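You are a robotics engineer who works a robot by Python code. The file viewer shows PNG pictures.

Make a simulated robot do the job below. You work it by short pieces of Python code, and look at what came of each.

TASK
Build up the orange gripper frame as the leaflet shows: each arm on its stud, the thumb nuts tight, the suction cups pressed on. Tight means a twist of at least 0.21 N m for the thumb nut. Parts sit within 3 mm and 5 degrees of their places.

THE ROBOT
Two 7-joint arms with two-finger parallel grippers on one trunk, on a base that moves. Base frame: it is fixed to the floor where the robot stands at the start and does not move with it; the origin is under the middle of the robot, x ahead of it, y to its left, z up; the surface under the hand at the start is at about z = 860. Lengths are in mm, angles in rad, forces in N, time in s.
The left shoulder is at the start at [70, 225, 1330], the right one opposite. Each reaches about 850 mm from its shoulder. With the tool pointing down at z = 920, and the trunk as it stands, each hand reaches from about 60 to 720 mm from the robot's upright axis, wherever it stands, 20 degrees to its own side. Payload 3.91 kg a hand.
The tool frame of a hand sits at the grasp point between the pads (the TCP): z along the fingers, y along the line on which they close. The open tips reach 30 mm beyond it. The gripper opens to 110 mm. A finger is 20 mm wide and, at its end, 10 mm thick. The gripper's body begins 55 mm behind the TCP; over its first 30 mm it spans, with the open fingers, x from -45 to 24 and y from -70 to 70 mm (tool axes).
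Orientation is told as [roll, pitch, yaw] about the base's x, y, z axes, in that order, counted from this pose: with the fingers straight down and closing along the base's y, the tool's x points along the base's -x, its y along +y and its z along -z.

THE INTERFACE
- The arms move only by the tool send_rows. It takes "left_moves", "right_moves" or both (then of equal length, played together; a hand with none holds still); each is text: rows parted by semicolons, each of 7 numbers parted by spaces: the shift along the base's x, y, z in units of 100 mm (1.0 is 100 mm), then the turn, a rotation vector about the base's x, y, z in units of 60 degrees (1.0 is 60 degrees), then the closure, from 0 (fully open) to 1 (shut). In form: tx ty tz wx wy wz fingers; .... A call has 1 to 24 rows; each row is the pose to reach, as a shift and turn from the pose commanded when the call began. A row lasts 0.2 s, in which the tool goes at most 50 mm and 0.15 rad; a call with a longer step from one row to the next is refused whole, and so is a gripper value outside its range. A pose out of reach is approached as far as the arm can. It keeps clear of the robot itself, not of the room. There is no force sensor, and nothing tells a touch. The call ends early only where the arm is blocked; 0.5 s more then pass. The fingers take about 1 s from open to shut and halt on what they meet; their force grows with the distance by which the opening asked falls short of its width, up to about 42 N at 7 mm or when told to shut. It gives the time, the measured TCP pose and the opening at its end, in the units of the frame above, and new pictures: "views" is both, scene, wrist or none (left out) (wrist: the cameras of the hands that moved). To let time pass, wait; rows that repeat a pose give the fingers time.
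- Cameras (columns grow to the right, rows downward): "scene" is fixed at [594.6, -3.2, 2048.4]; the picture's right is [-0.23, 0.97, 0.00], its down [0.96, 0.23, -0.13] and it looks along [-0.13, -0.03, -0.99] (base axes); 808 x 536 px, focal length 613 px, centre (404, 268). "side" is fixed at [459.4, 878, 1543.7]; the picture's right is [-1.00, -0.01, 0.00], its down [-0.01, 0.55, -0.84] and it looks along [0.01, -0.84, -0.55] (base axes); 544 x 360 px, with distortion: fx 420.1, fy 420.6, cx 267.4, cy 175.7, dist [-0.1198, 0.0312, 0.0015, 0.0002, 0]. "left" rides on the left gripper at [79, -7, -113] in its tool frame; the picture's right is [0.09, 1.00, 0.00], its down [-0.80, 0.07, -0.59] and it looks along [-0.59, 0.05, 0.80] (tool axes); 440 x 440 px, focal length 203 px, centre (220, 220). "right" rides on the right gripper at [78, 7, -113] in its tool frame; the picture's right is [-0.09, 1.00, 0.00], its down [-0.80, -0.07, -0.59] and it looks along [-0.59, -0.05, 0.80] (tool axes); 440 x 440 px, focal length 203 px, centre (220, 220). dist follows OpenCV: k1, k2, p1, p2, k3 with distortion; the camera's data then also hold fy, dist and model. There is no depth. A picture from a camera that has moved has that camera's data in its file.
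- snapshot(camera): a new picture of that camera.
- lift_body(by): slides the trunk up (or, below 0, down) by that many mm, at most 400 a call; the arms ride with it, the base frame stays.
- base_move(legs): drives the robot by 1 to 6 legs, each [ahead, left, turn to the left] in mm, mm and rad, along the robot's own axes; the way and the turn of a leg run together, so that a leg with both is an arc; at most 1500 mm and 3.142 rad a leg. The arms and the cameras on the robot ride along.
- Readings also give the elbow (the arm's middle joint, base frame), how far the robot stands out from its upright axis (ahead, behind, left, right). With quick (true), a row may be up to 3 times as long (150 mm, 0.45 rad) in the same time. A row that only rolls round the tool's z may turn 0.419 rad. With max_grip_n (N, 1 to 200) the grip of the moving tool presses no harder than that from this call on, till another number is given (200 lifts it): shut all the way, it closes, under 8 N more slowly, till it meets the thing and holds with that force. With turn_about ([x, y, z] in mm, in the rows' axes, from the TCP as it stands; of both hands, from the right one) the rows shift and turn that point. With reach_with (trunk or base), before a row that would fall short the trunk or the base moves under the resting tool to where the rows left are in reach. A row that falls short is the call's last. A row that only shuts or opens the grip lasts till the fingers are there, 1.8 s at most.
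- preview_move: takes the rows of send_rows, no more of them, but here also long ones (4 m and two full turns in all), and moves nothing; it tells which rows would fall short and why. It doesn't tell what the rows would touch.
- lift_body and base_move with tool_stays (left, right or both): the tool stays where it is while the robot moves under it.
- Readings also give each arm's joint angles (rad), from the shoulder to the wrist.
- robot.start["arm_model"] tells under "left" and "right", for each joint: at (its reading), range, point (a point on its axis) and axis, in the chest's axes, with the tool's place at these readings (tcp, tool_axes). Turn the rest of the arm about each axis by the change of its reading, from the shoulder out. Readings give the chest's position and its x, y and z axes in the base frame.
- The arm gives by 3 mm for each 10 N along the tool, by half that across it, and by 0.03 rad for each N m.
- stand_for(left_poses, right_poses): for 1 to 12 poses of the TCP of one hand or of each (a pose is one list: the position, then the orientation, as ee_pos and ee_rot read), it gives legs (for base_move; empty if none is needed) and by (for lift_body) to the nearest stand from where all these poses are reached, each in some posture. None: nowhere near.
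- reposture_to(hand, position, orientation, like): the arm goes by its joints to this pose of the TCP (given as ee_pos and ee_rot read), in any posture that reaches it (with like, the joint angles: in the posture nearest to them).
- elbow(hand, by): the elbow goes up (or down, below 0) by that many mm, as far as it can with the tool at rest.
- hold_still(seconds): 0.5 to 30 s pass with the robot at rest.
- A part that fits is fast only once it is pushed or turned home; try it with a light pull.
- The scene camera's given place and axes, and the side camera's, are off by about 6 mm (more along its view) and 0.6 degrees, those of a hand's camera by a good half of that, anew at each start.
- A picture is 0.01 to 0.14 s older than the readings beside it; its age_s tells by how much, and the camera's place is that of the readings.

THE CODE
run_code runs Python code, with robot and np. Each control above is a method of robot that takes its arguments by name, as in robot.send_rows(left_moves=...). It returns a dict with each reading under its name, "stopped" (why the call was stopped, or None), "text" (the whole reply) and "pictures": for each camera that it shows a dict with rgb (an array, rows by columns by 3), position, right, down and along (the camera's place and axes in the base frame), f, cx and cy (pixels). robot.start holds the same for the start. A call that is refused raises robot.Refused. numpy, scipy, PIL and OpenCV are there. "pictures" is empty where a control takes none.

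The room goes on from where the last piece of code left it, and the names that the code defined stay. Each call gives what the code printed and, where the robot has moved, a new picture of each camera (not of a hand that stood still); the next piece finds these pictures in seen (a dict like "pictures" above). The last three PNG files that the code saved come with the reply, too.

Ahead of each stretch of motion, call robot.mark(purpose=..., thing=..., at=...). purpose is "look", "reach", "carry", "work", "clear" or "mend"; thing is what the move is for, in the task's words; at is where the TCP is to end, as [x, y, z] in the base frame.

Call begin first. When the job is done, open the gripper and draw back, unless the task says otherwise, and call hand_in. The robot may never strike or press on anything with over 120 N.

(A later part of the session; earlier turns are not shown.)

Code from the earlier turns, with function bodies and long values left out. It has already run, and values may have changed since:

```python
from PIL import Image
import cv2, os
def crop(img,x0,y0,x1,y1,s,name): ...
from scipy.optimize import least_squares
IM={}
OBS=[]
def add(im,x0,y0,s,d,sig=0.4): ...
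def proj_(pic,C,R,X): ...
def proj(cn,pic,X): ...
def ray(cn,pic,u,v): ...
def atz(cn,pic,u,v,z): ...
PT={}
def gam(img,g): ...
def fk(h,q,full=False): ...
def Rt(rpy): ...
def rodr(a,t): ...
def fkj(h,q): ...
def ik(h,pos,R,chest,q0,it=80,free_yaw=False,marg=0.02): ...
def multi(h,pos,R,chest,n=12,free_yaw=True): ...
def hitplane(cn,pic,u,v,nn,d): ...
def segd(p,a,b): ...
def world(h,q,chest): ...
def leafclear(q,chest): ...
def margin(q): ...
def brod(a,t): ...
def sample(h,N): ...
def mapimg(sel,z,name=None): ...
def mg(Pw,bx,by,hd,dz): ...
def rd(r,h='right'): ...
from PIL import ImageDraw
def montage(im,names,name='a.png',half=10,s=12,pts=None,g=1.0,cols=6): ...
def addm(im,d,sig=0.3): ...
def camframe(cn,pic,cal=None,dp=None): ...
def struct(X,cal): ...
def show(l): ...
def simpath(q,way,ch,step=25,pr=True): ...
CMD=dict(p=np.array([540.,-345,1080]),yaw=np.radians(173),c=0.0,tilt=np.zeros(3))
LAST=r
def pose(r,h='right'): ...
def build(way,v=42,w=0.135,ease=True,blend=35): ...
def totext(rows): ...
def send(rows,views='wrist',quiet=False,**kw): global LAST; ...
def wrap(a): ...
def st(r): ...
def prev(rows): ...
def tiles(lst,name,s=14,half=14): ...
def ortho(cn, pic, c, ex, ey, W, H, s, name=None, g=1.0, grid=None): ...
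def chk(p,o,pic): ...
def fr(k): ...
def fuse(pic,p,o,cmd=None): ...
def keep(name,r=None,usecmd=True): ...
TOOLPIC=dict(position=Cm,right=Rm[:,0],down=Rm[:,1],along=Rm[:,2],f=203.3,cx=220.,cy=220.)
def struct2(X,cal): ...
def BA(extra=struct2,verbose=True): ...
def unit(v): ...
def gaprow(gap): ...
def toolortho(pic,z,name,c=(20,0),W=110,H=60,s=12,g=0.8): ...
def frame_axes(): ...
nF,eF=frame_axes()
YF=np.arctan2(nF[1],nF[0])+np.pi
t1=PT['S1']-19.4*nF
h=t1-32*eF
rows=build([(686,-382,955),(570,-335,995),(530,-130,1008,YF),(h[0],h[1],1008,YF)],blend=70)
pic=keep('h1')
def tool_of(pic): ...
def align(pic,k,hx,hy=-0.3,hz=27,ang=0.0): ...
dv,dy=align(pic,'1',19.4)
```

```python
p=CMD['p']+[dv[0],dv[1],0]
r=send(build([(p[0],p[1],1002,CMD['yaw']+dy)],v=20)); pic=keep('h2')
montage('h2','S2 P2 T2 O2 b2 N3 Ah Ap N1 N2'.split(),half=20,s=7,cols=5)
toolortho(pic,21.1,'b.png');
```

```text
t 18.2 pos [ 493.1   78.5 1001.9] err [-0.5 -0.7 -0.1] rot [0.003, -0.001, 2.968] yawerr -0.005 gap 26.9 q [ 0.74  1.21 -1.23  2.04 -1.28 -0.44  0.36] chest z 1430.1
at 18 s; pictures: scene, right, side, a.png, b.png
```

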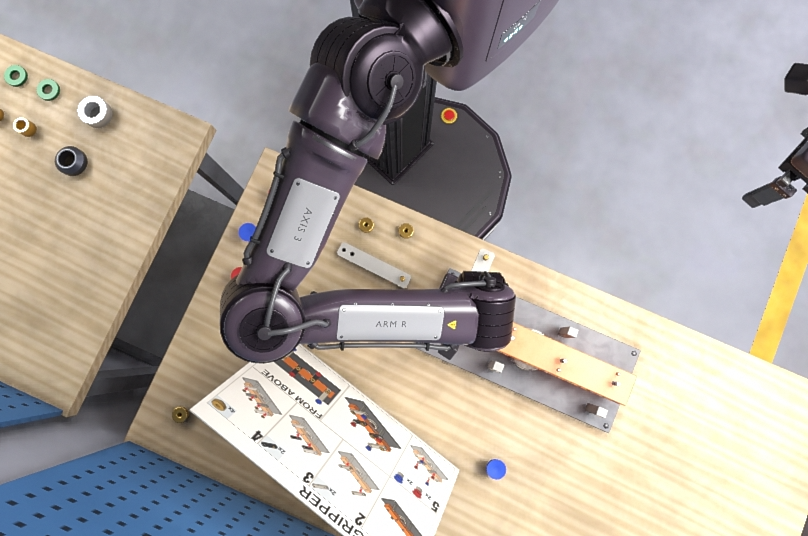

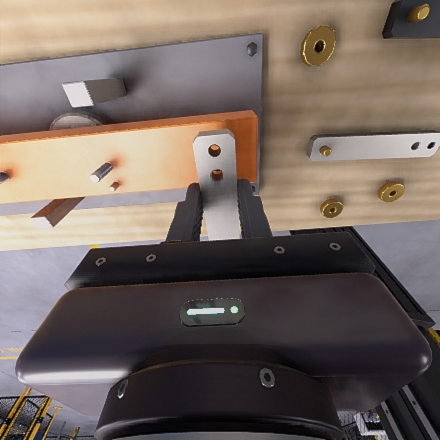

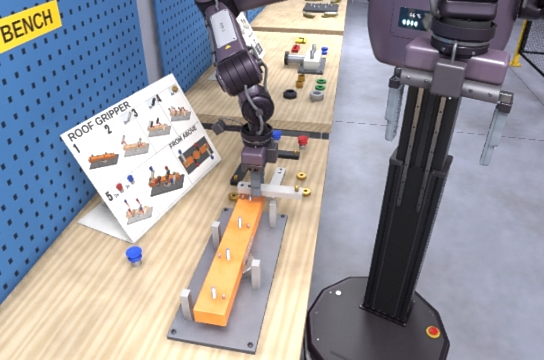

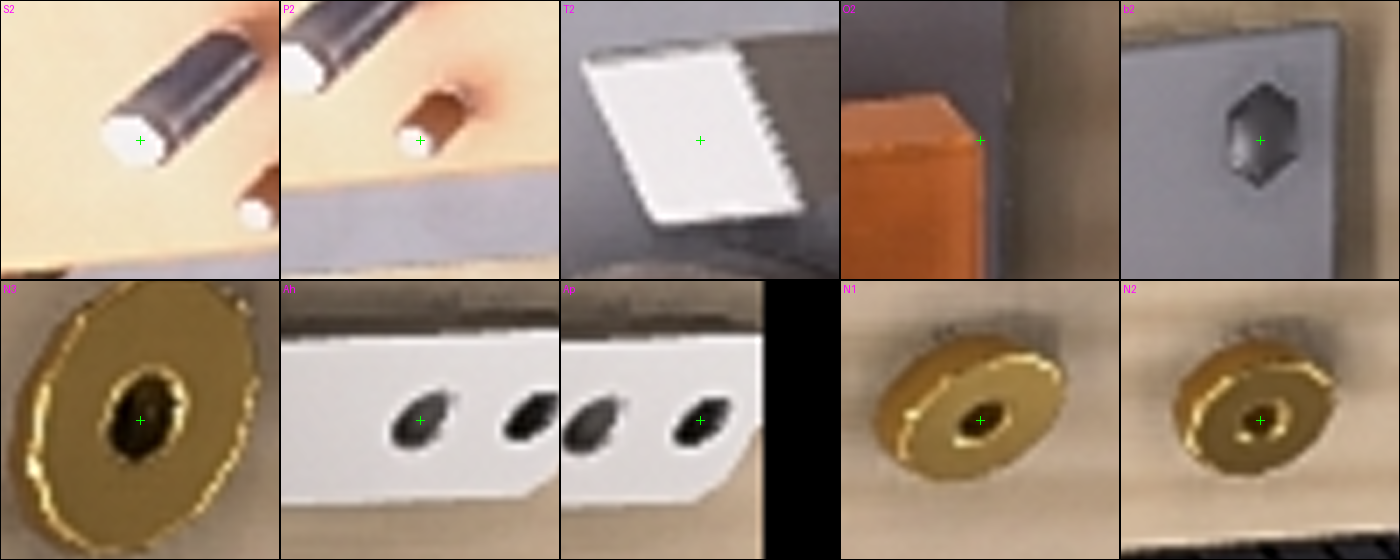

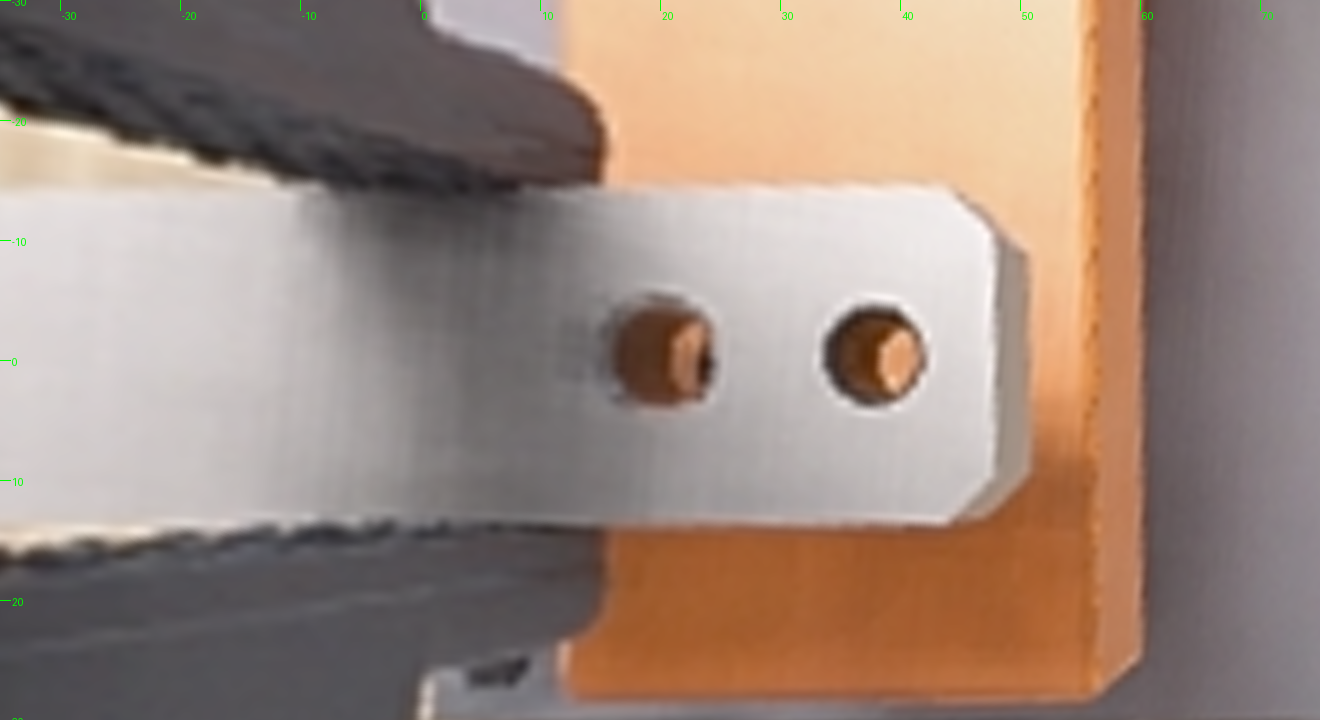

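```python
addm('h2',dict(S2=(134,141),P2=(416,141),T2=(694,135),O2=(979,139),b2=(1262,135),N3=(142,417),Ah=(421,421),Ap=(701,422),N1=(980,421),N2=(1260,421)),0.25)
def locate(im):
    cn,pic=IM[im]; l=[o for o in OBS if o[0]==im and o[1] in PT]
    X=np.array([PT[o[1]] for o in l]); uv=np.array([o[2:4] for o in l]); s=np.array([o[4] for o in l])[:,None]
    def f(dp):
        C,R=camframe(cn,pic,None,dp); return np.r_[((proj_(pic,C,R,X)-uv)/s).ravel(),dp/np.array([.6,.6,.6,.0012,.0012,.0012])]
    so=least_squares(f,np.zeros(6),loss='soft_l1',f_scale=2,x_scale=[1,1,1,.002,.002,.002]); pic['dp']=so.x
    e_=proj(cn,pic,X)-uv; print('dp',so.x[:3],so.x[3:]*1000,'rms %.2f'%np.sqrt((e_**2).mean()),[(o[1],e_[j].round(1).tolist()) for j,o in enumerate(l) if abs(e_[j]).max()>0.5])
locate('h2'); dv,dy=align(pic,'1',19.7)
```

```text
dp [-0.01 -0.27  0.68] [-0.53  1.11 -0.68] rms 0.13 []
tool [ 492.99   79.05 1001.54] vs cmd [-0.62 -0.13 -0.46] tilt [-2.43 -2.63] to stud: n 0.44 e 0.00 z -8.88 dyaw 0.0015
at 18 s; pictures: none, as the robot has not moved
```

```python
p=CMD['p']+[dv[0],dv[1],0]
r=send(build([(p[0],p[1],993)],v=6))
if r['right_ee_pos'][2]-CMD['p'][2]<2.2:
    r=send(build([(p[0],p[1],971.5)],v=8))
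pic=keep('h3',usecmd=False); print(pic['raw'])
toolortho(pic,21.1,'b.png');
```

```text
t 19.1 pos [494.6  77.9 993.7] err [ 0.6 -1.2  0.7] rot [0.005, -0.001, 2.968] yawerr -0.005 gap 26.9 q [ 0.73  1.2  -1.24  2.01 -1.26 -0.45  0.34] chest z 1430.1
t 20.3 pos [494.1  78.6 976.4] err [ 0.1 -0.5  4.9] rot [0.003, -0.001, 2.966] yawerr -0.007 gap 26.9 q [ 0.7   1.18 -1.26  1.97 -1.21 -0.47  0.3 ] chest z 1431.3
[array([494.1,  78.6, 976.4]), array([492.19,  78.93, 975.24])]
at 20 s; pictures: scene, right, side, b.png
```

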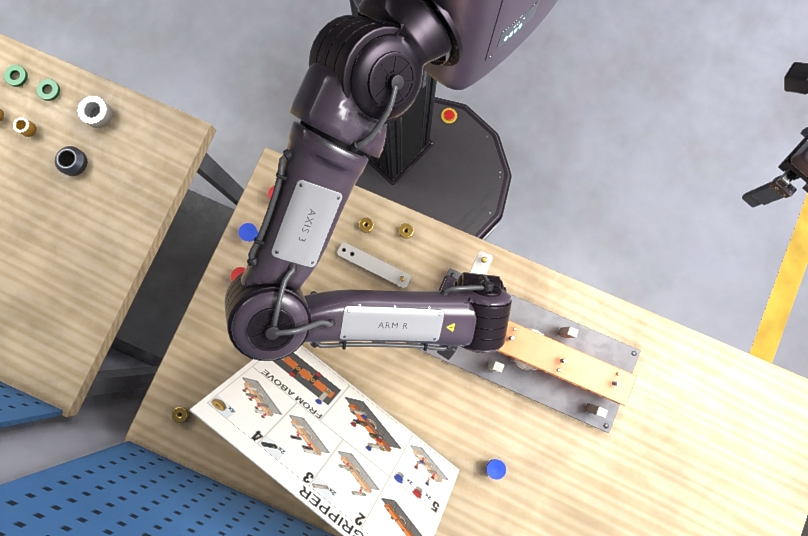

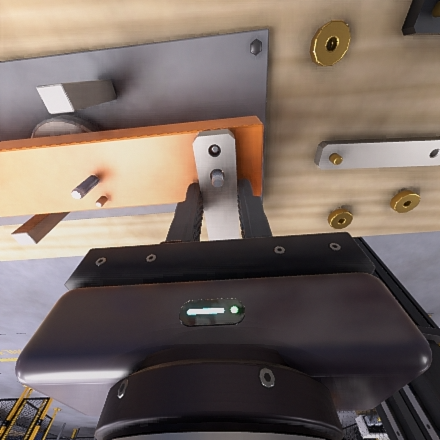

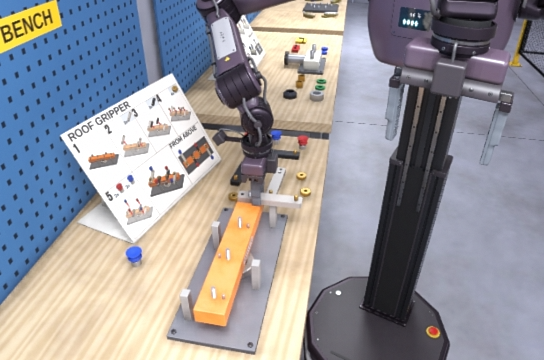

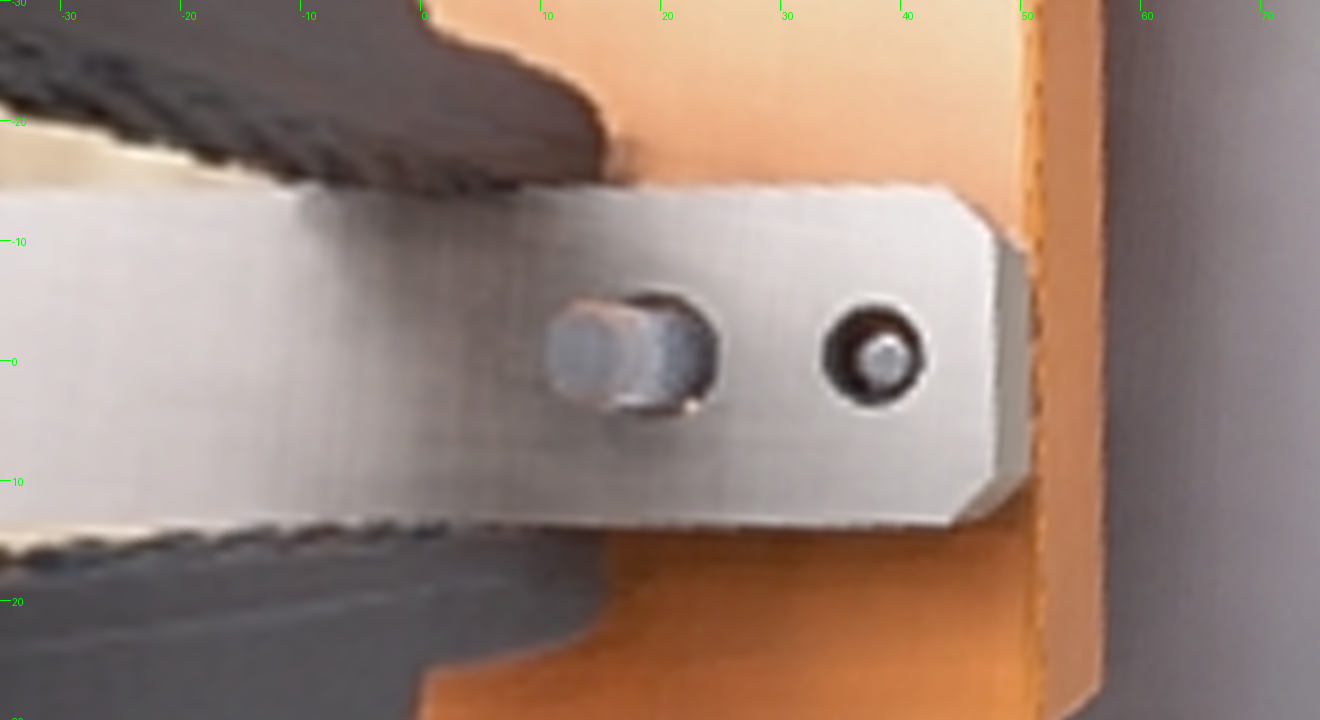

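```python
uA=unit(PT['Ab']-PT['Ah']); wA=np.array([uA[1],-uA[0],0])
ims=[]
for k in ('h1','h2','h3'):
    c=PT['Ah']+55*uA+14*wA; c[2]=865
    im=Image.fromarray(ortho(*IM[k],c,uA,[0,0,-1],120,30,10,None,0.7)); d=ImageDraw.Draw(im)
    for z in range(852,880,2): d.line([0,(880-z)*10,14,(880-z)*10],fill=(0,255,0)); d.text((16,(880-z)*10-5),str(z),fill=(0,255,0))
    ims.append(np.array(im))
Image.fromarray(np.vstack(ims)).save('a.png')
crop(seen['side']['rgb'],225,175,315,240,14,'b.png')
```

```text
at 20 s; pictures: a.png, b.png
```

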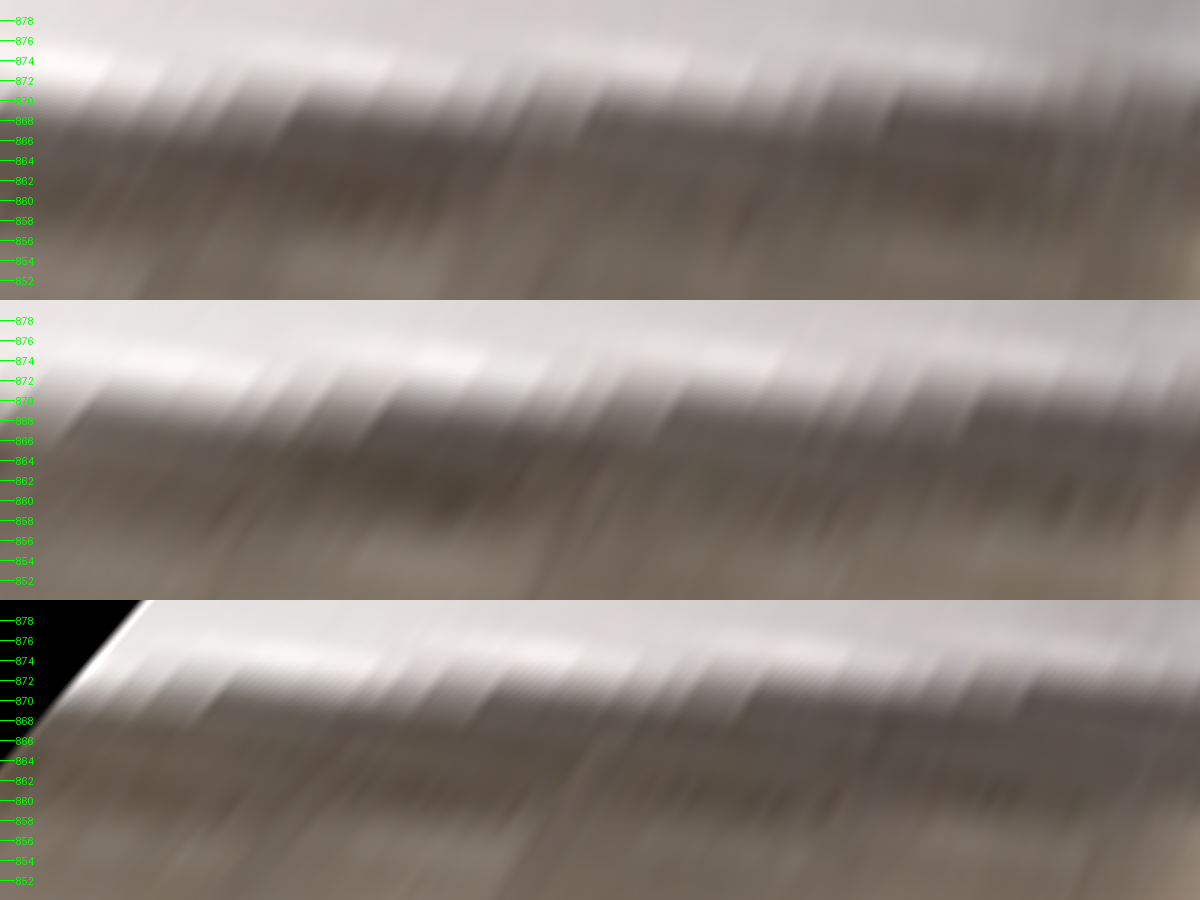

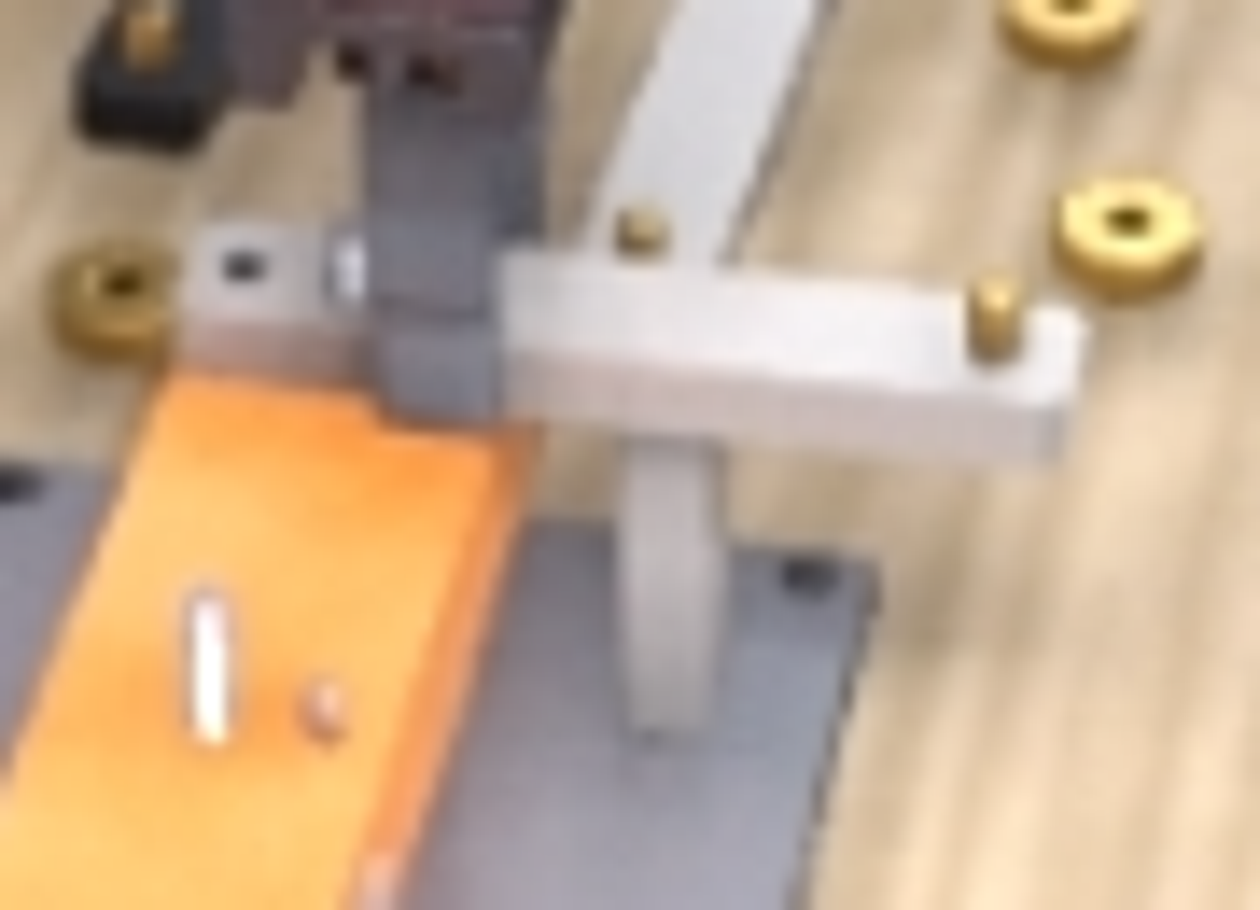

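```python
qn=np.array(LAST['right_joint angles'])
for dz in (-30,-50,-70):
    ch=(np.array([82,-67.5,1430.+dz]),1.049); print(dz)
    q,e_=ik('right',[443,-135,930],Rt([0,0,np.radians(257)]),ch,[0.31,1.8,-1.6,2.35,-0.32,-0.53,-1.71])
    simpath.yaw=np.radians(257)
    q=simpath(q,[[443,-135,891,257],[443,-135,925,257],[540,-110,1005,215],[570,60,1010,180],[573,337,1008,170],[579,369,1003,170],[579,369,975,170]],ch)
```

```text
-30
[443, -135, 891, 257] [ 0.29  1.59 -1.62  2.17 -0.29 -0.56 -1.71] err 0.0 m 0.28 leaf 207 [ 570. -270. 1387.]
[443, -135, 925, 257] [ 0.3   1.7  -1.59  2.28 -0.33 -0.55 -1.69] err 0.0 m 0.24 leaf 210 [ 565. -278. 1419.]
[540, -110, 1005, 215] [ 0.5   1.95 -1.37  2.28 -0.71 -0.21 -0.85] err 0.0 m 0.21 leaf 198 [ 536. -301. 1483.]
[570, 60, 1010, 180] [ 0.71  1.36 -1.06  1.96 -1.32 -0.27 -0.  ] err 0.0 m 0.15 leaf 214 [ 589. -216. 1347.]
[573, 337, 1008, 170] [ 1.28  0.43 -1.44  0.83 -1.4  -0.19  0.02] err 0.1 m 0.02 leaf 281 [ 535.   59. 1324.]
[579, 369, 1003, 170] [ 1.32  0.22 -1.52  0.46 -1.36 -0.1  -0.12] err 0.1 m 0.09 leaf 425 [ 491.  105. 1330.]
[579, 369, 975, 170] [ 1.29  0.13 -1.57  0.29 -1.3  -0.04 -0.19] err 0.1 m 0.14 leaf 449 [ 468.  118. 1318.]
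-50
[443, -135, 891, 257] [ 0.3   1.65 -1.61  2.23 -0.31 -0.56 -1.7 ] err 0.0 m 0.22 leaf 207 [ 568. -275. 1386.]
[443, -135, 925, 257] [ 0.31  1.77 -1.58  2.34 -0.36 -0.54 -1.67] err 0.0 m 0.17 leaf 210 [ 560. -282. 1418.]
[540, -110, 1005, 215] [ 0.52  2.01 -1.33  2.33 -0.75 -0.18 -0.83] err 0.0 m 0.16 leaf 198 [ 526. -306. 1478.]
[570, 60, 1010, 180] [ 0.7   1.38 -0.99  1.99 -1.38 -0.25  0.02] err 0.0 m 0.09 leaf 214 [ 589. -219. 1331.]
[573, 337, 1008, 170] [ 1.35  0.45 -1.54  0.89 -1.4  -0.11  0.08] err 0.1 m 0.02 leaf 273 [ 541.   58. 1322.]
[579, 369, 1003, 170] [ 1.38  0.26 -1.61  0.56 -1.37 -0.02 -0.04] err 0.1 m 0.08 leaf 417 [ 502.  100. 1325.]
[579, 369, 975, 170] [ 1.34  0.2  -1.65  0.46 -1.31  0.02 -0.08] err 0.1 m 0.12 leaf 447 [ 488.  108. 1312.]
-70
[443, -135, 891, 257] [ 0.31  1.72 -1.59  2.3  -0.34 -0.55 -1.69] err 0.0 m 0.16 leaf 207 [ 564. -279. 1384.]
[443, -135, 925, 257] [ 0.33  1.84 -1.56  2.4  -0.4  -0.53 -1.66] err 0.0 m 0.11 leaf 210 [ 554. -286. 1417.]
[540, -110, 1005, 215] [ 0.53  2.07 -1.29  2.37 -0.79 -0.13 -0.82] err 0.0 m 0.10 leaf 198 [ 515. -311. 1472.]
[570, 60, 1010, 180] [ 0.68  1.39 -0.91  2.02 -1.44 -0.22  0.05] err 0.0 m 0.03 leaf 214 [ 588. -222. 1314.]
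[573, 337, 1008, 170] [ 1.43  0.46 -1.63  0.95 -1.4  -0.03  0.13] err 0.1 m 0.02 leaf 268 [ 546.   57. 1321.]
[579, 369, 1003, 170] [ 1.44  0.29 -1.7   0.64 -1.38  0.06  0.02] err 0.1 m 0.08 leaf 411 [ 510.   97. 1322.]
[579, 369, 975, 170] [ 1.4   0.25 -1.74  0.57 -1.32  0.09  0.  ] err 0.0 m 0.12 leaf 437 [ 500.  102. 1308.]
at 20 s; pictures: none, as the robot has not moved
```

```python
ZB=939.5; ZA=953.5
robot.mark(purpose='clear',thing='grey arm',at=[CMD['p'][0],CMD['p'][1],1005])
p=CMD['p'].copy()
send([[p[0],p[1],975,CMD['yaw'],1],[p[0],p[1],975,CMD['yaw'],1-48/110]],views='none')
uA=unit(PT['Ab']-PT['Ap']); yawA=np.arctan2(uA[1],uA[0])+np.pi; gA=PT['Ah']+15*uA; print(np.degrees(yawA),gA)
robot.mark(purpose='reach',thing='grey arm',at=[gA[0],gA[1],890])
rows=build([(p[0],p[1],1012),(490,-40,1005,np.radians(210)),(gA[0],gA[1],980,yawA)],blend=18); prev(rows)
r=send(rows,views='none')
r=robot.lift_body(by=-45); CMD['p'][2]-=45; LAST=r; st(r)
pic=keep('a1')
montage('a1','Ah Ap Ab N1 N2 N3 Dh Dp Db Ch Cp Cb b1 b2'.split(),half=20,s=7,cols=5)
```

```text
t 21.2 pos [494.5  77.8 974.8] err [ 0.5 -1.3 -0.2] rot [0.002, -0.002, 2.975] yawerr 0.002 gap 48.2 q [ 0.7   1.18 -1.26  1.97 -1.21 -0.47  0.29] chest z 1430.1
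257.03750501705485 [ 442.83 -135.41  870.43]
14 rows: every row is in reach
t 24.5 pos [ 442.1 -135.4  979.5] err [-0.7  0.  -0.5] rot [-0.004, 0.0, -1.8] yawerr -0.003 gap 48.2 q [ 0.34  1.81 -1.6   2.37 -0.36 -0.54 -1.68] chest z 1426.7
t 25.6 pos [ 442.  -135.2  935.3] err [-0.8  0.2  0.3] rot [-0.002, 0.0, -1.801] yawerr -0.004 gap 48.2 q [ 0.38  1.8  -1.64  2.36 -0.36 -0.54 -1.69] chest z 1385.3
at 26 s; pictures: scene, right, left, side, a.png
```

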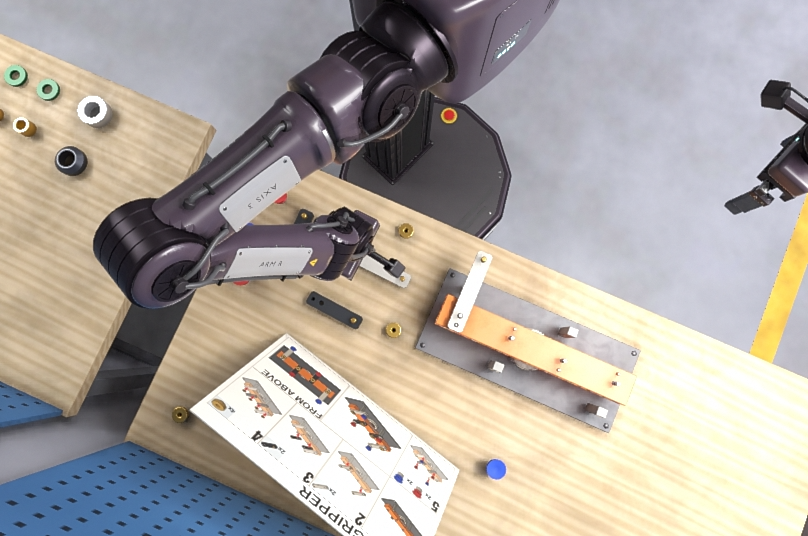

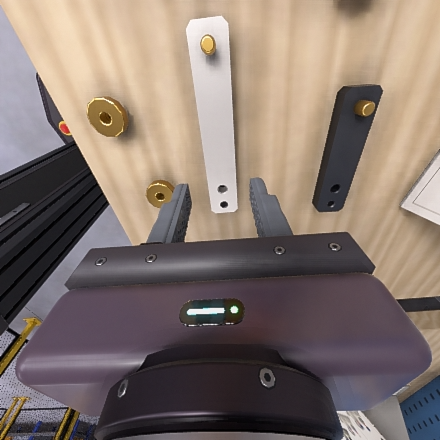

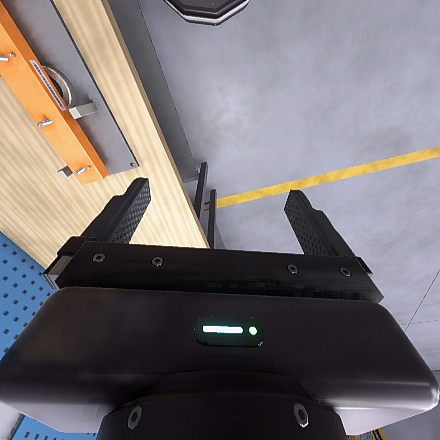

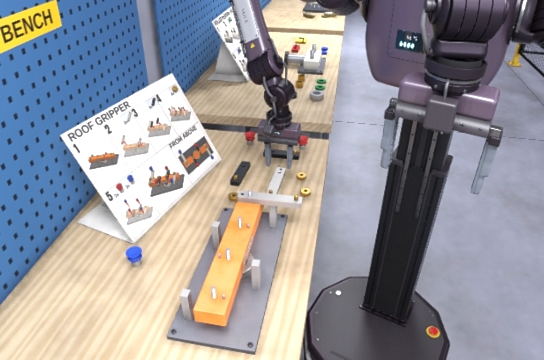

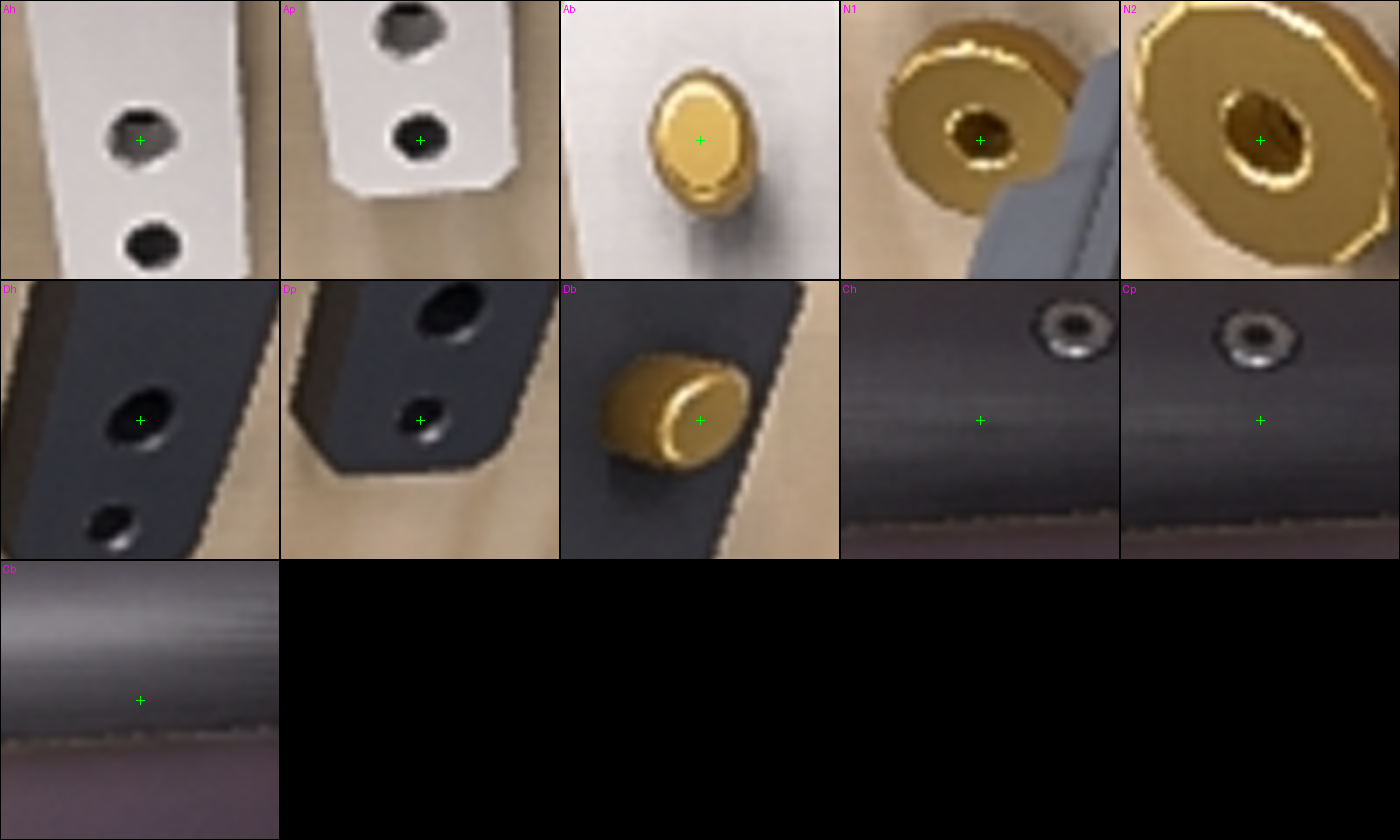

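```python
addm('a1',dict(Ah=(142,137),Ap=(421,137),Ab=(701,135),N1=(982,137),N2=(1265,138),Dh=(142,419),Dp=(423,420),Db=(705,417)),0.25)
BA(); show('Ah Ap Ab N1 N2 N3 Dh Db S1 S4')
uA=unit(PT['Ab']-PT['Ap']); yawA=np.arctan2(uA[1],uA[0])+np.pi; gA=PT['Ah']+15*uA
ZG=PT['Ah'][2]+20
rows=build([(gA[0],gA[1],ZG,yawA)],v=25); rows=np.vstack([rows,np.r_[rows[-1,:4],1]])
r=send(rows); pic=keep('g2')
toolortho(pic,20,'a.png',c=(30,0),W=160,s=9);
```

```text
right cal [-0.03  0.19 -5.06] [ 0.02 -0.    0.08] sd [0.34 0.63 0.83] [0.08 0.07 0.07]
right2 rms 0.13 dp [-0.43  0.08 -0.07] [-0.06 -1.14  0.91] []
right3 rms 0.02 dp [ 0.28 -0.26 -0.1 ] [0.22 0.19 0.1 ] []
h1 rms 0.11 dp [-0.22 -0.3  -0.21] [ 0.28  0.03 -0.21] []
h2 rms 0.07 dp [ 0.02 -0.25  0.44] [-0.2   0.71 -0.5 ] []
a1 rms 0.06 dp [-0.1   0.19 -0.1 ] [-0.12 -0.43 -0.19] []
Ah [439.6, -149.8, 870.5]; Ap [435.6, -167.8, 870.6]; Ab [464.4, -42.7, 881.8]; N1 [376.4, -137.6, 871.4]; N2 [369.2, -58.7, 871.4]; N3 [564.5, -36.0, 871.4]; Dh [546.7, -184.6, 870.6]; Db [565.0, -114.9, 881.9]; S1 [513.0, 75.8, 965.8]; S4 [564.1, 371.2, 965.9]
t 27.7 pos [ 443.1 -136.2  890. ] err [ 0.1 -1.  -0.5] rot [-0.001, -0.002, -1.801] yawerr -0.004 gap 27.5 q [ 0.35  1.65 -1.67  2.22 -0.29 -0.56 -1.71] chest z 1385.4
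at 28 s; pictures: scene, right, side, a.png
```

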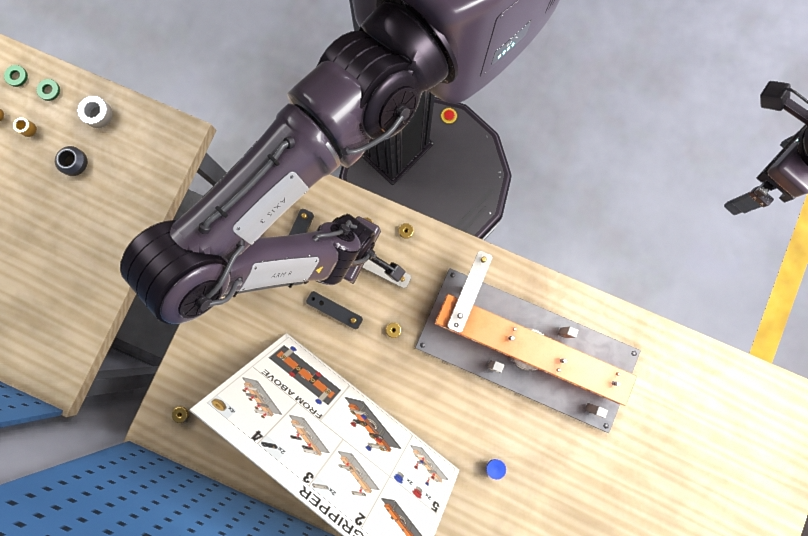

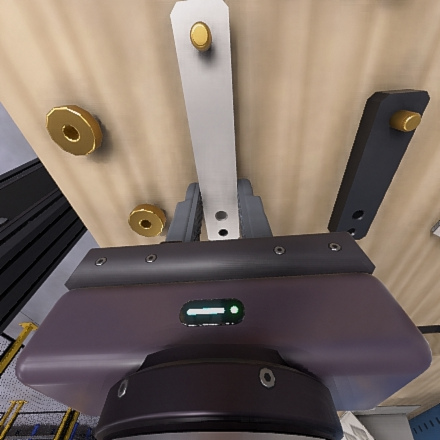

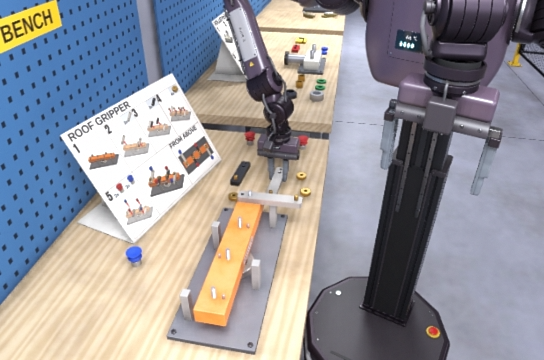

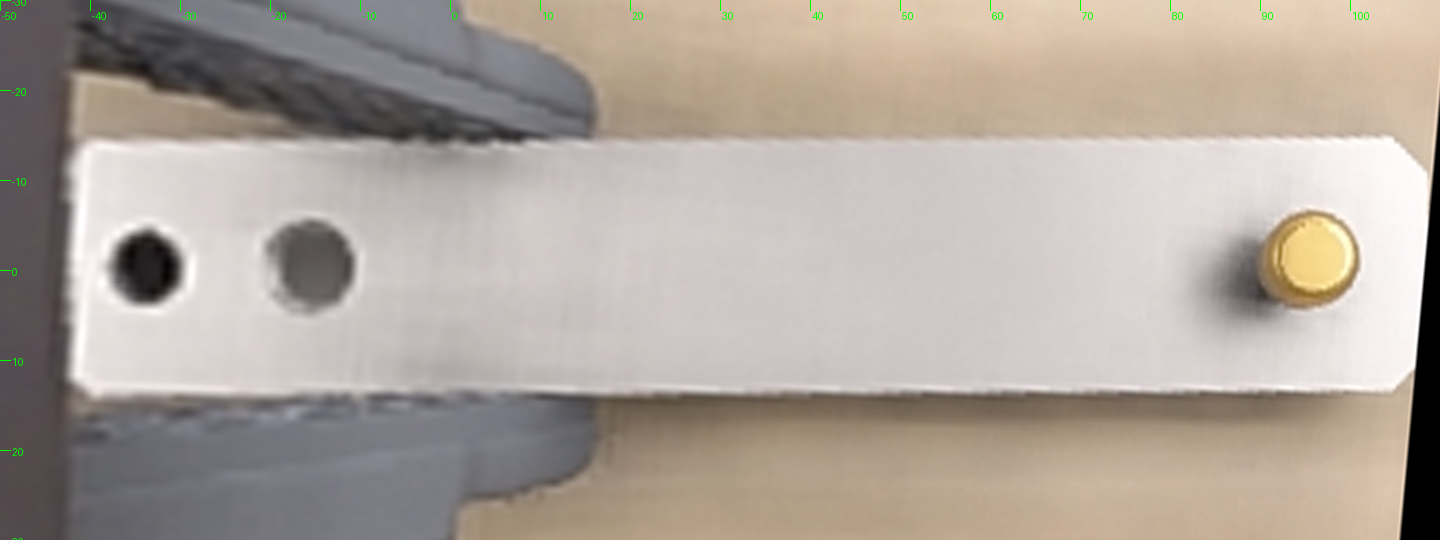

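```python
nF,eF=frame_axes(); YF=np.arctan2(nF[1],nF[0])+np.pi
t4=PT['S4']+15.3*nF
robot.mark(purpose='carry',thing='grey arm',at=[t4[0],t4[1],973.5])
h=t4-30*eF
rows=build([(gA[0],gA[1],930),(535,-105,1012,np.radians(218)),(562,70,1014,np.radians(180)),(h[0],h[1],1012,YF),(t4[0],t4[1],1005,YF)],blend=50); prev(rows)
```

```text
20 rows: every row is in reach
at 28 s; pictures: scene, side
```

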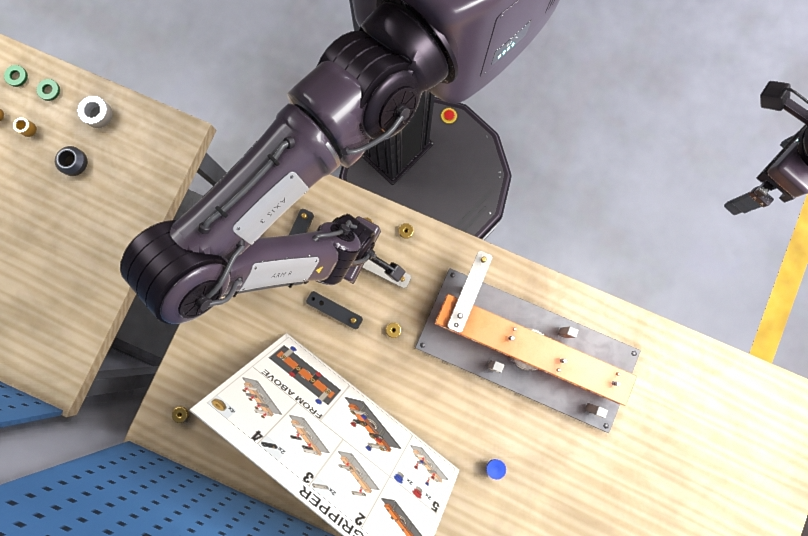

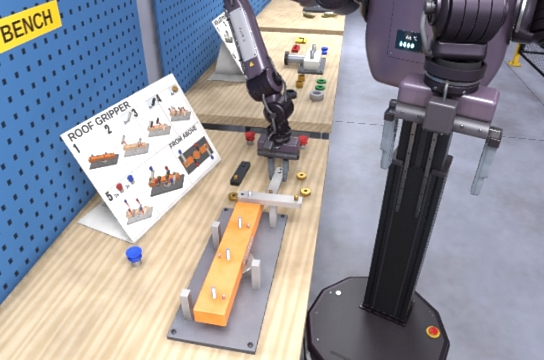

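```python
r=send(rows); pic=keep('h4')
montage('h4','S3 P3 S2 P2 T3 T2 O3 O4 b3 b4'.split(),half=20,s=7,cols=5)
toolortho(pic,19.6,'b.png',c=(30,0),W=160,s=9);
```

```text
t 32.9 pos [ 579.9  365.4 1004.3] err [ 0.8 -3.2 -0.7] rot [0.003, 0.0, 2.969] yawerr -0.001 gap 27.4 q [ 1.46  0.31 -1.83  0.74 -1.29  0.14  0.11] chest z 1386.0
at 33 s; pictures: scene, right, side, a.png, b.png
```

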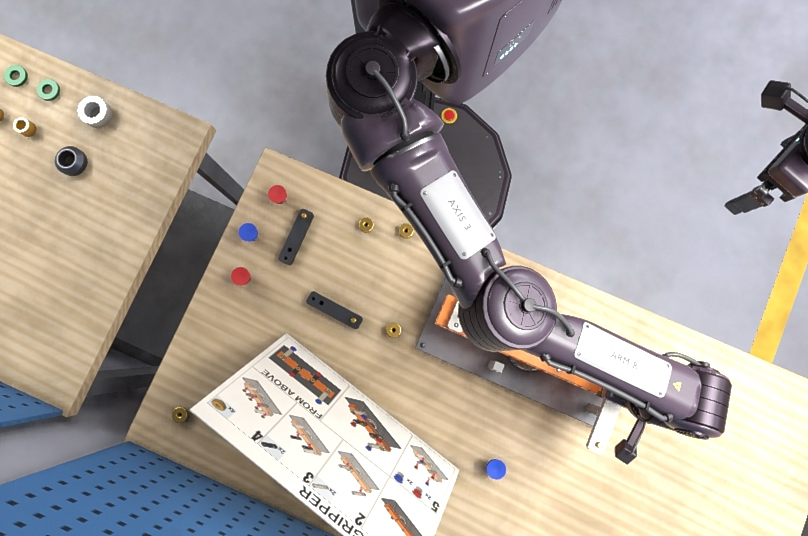

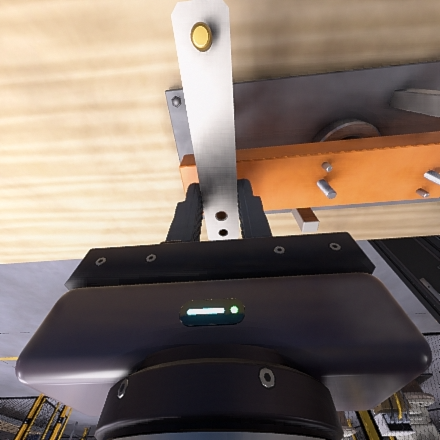

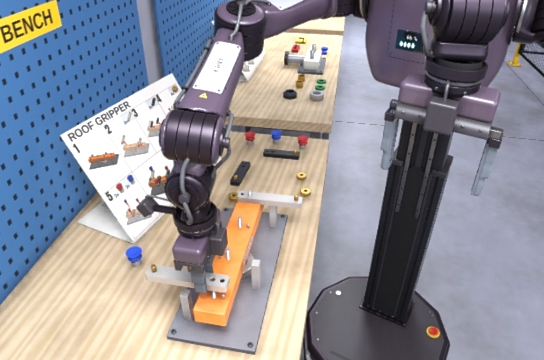

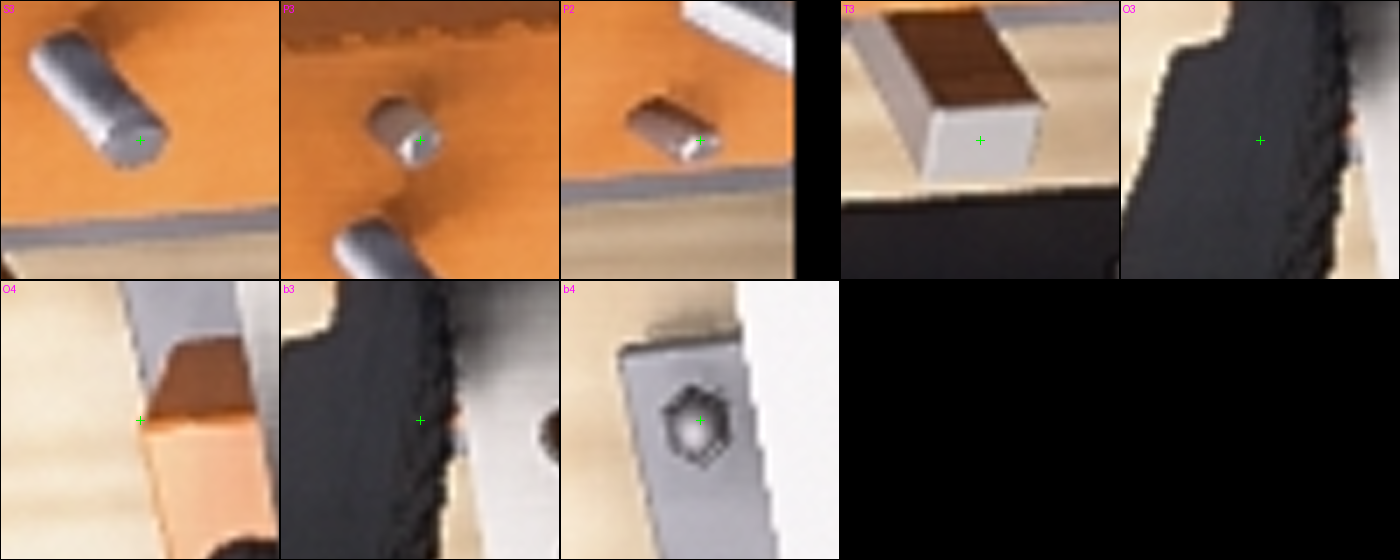

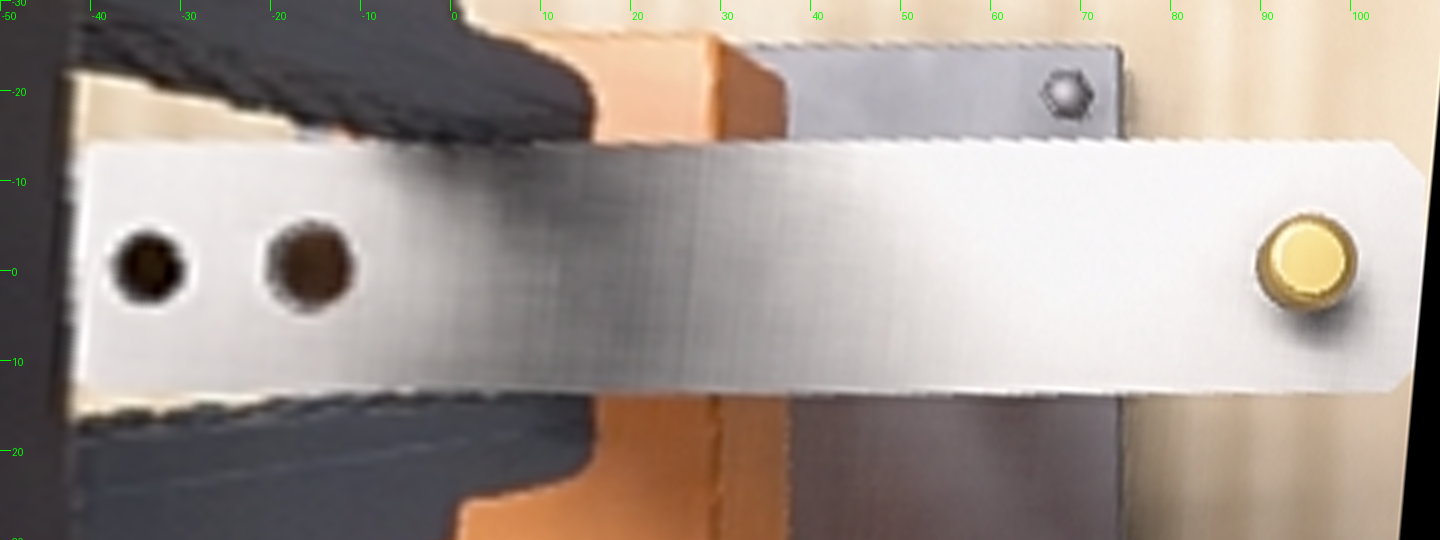

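```python
print(pic['raw'])
addm('h4',dict(S3=(135,144),P3=(419,146),P2=(697,146),T3=(981,143),O4=(144,425),b4=(698,425)),0.25)
BA(); show('S1 S3 S4 P4 O4 b4'); dv,dy=align(pic,'4',-15.5,-0.3,26)
```

```text
[array([ 579.9,  365.4, 1004.3]), array([ 577.25,  365.31, 1004.7 ]), array([ 579.13,  368.63, 1005.  ])]
right cal [-0.05  0.16 -5.11] [0.01 0.01 0.05] sd [0.32 0.63 0.83] [0.08 0.07 0.06]
right3 rms 0.02 dp [ 0.2  -0.29 -0.11] [0.24 0.13 0.08] []
h1 rms 0.11 dp [-0.2  -0.19 -0.12] [ 0.17  0.06 -0.19] []
h2 rms 0.07 dp [ 0.05 -0.13  0.53] [-0.33  0.71 -0.49] []
a1 rms 0.06 dp [-0.11  0.24 -0.06] [-0.16 -0.45 -0.17] []
h4 rms 0.09 dp [ 0.02 -0.24 -0.24] [ 0.16  0.04 -0.26] []
S1 [512.8, 75.9, 965.7]; S3 [546.8, 272.9, 965.7]; S4 [563.8, 371.3, 965.8]; P4 [546.0, 374.4, 949.9]; O4 [597.5, 400.1, 939.7]; b4 [643.4, 396.8, 871.1]
tool [ 579.09  366.33 1004.71] vs cmd [-0.03 -2.3  -0.29] tilt [-0.78 -3.59] to stud: n -0.45 e 2.11 z -12.95 dyaw 0.0009
at 33 s; pictures: none, as the robot has not moved
```

```python
def track(src,dst,names,half=7,sig=0.25,pr=True):
    """template tracking of marks from picture src (where picked) to dst, via the horizontal plane of each mark"""
    out=[]
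    for nme in names:
        o=[o for o in OBS if o[0]==src and o[1]==nme]
        if not o: continue
        X=atz(*IM[src],o[0][2],o[0][3],PT[nme][2]); s=4
        A=ortho(*IM[src],X,[1,0,0],[0,1,0],2*half,2*half,s).astype(np.float32); B=ortho(*IM[dst],X,[1,0,0],[0,1,0],2*half+10,2*half+10,s).astype(np.float32)
        m=cv2.matchTemplate(B,A,cv2.TM_CCOEFF_NORMED); j,i=np.unravel_index(m.argmax(),m.shape)
        if not(0<i<m.shape[1]-1 and 0<j<m.shape[0]-1) or m.max()<0.75: out.append((nme,'lost')); continue
        di=0.5*(m[j,i-1]-m[j,i+1])/(m[j,i-1]-2*m[j,i]+m[j,i+1]); dj=0.5*(m[j-1,i]-m[j+1,i])/(m[j-1,i]-2*m[j,i]+m[j+1,i])
        d=np.array([(i+di)/s-5,(j+dj)/s-5,0]); uv=proj(*IM[dst],X+d)[0]; OBS.append((dst,nme,uv[0],uv[1],sig)); out.append((nme,d[:2].round(2).tolist(),round(float(m.max()),2)))
    if pr: print(out)
p=CMD['p']+[dv[0],dv[1],0]
r=send(build([(p[0],p[1],1003)],v=6)); pic=keep('h5',usecmd=False); print(pic['raw'])
track('h4','h5','S3 P3 P2 T3 O4 b4'.split()); locate('h5'); dv,dy=align(pic,'4',-15.5,-0.3,26)
```

```text
t 34.3 pos [ 578.3  369.1 1003.6] err [-0.7 -1.7  0.6] rot [0.003, 0.0, 2.971] yawerr 0.001 gap 27.4 q [ 1.45  0.29 -1.84  0.71 -1.28  0.15  0.1 ] chest z 1386.0
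[array([ 578.3,  369.1, 1003.6]), array([ 578.59,  368.82, 1003.28])]
[('S3', [0.27, -0.81], 0.99), ('P3', [0.26, -0.74], 0.96), ('P2', [0.72, 0.26], 0.8), ('T3', [0.49, -0.63], 0.95), ('O4', [0.17, -0.3], 0.98), ('b4', [0.33, -0.42], 0.83)]
dp [-0.62  0.24  0.15] [-0.45  0.7   0.66] rms 0.23 [('P2', [0.6, -0.0])]
tool [ 578.25  369.55 1003.5 ] vs cmd [-0.79 -1.24  0.5 ] tilt [-0.07 -4.23] to stud: n 0.91 e -0.88 z -11.73 dyaw -0.0002
at 34 s; pictures: scene, right, side
```

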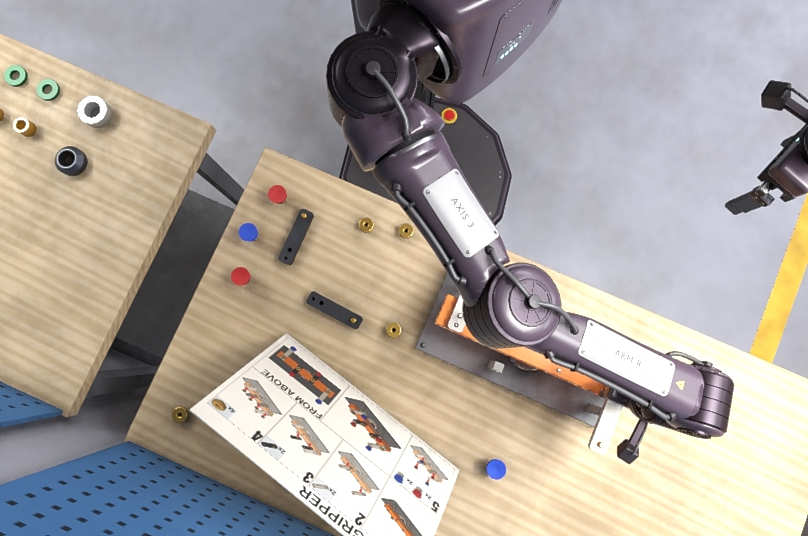

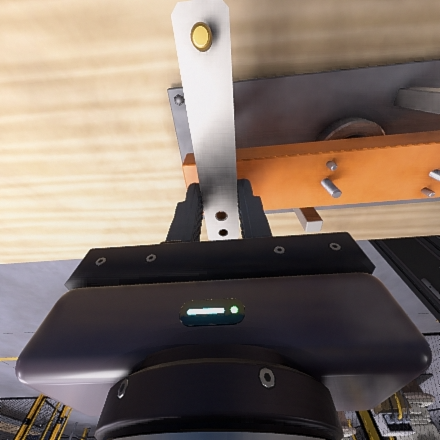

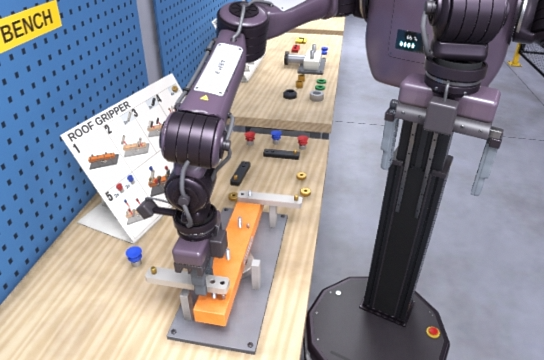

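```python
p=CMD['p']+[dv[0],dv[1],0]
y=CMD['yaw']
r=send([[p[0],p[1],z,y,1] for z in (1002.3,1001,999,997,995)]); pic=keep('h6',usecmd=False); print(pic['raw'])
track('h4','h6','S3 P3 T3 O4 b4'.split()); locate('h6'); dv,dy=align(pic,'4',-15.5,-0.3,26)
toolortho(pic,19.6,'b.png',c=(30,0),W=160,s=9);
```

```text
t 35.6 pos [580.  368.7 995.2] err [ 0.2 -1.1  0.2] rot [0.003, 0.0, 2.969] yawerr -0.001 gap 27.4 q [ 1.44  0.28 -1.84  0.69 -1.27  0.15  0.09] chest z 1386.0
[array([580. , 368.7, 995.2]), array([579.06, 366.9 , 995.9 ])]
[('S3', [-0.57, -1.19], 0.98), ('P3', [-0.29, -1.14], 0.96), ('T3', 'lost'), ('O4', [-0.3, -0.69], 0.99), ('b4', [-0.11, -0.76], 0.97)]
dp [-0.74 -0.17  0.41] [-0.08 -0.52 -0.01] rms 0.10 []
tool [579.63 368.62 995.13] vs cmd [-0.16 -1.15  0.13] tilt [-0.77 -2.42] to stud: n -0.58 e -0.27 z -3.37 dyaw 0.0015
at 36 s; pictures: scene, right, side, b.png
```

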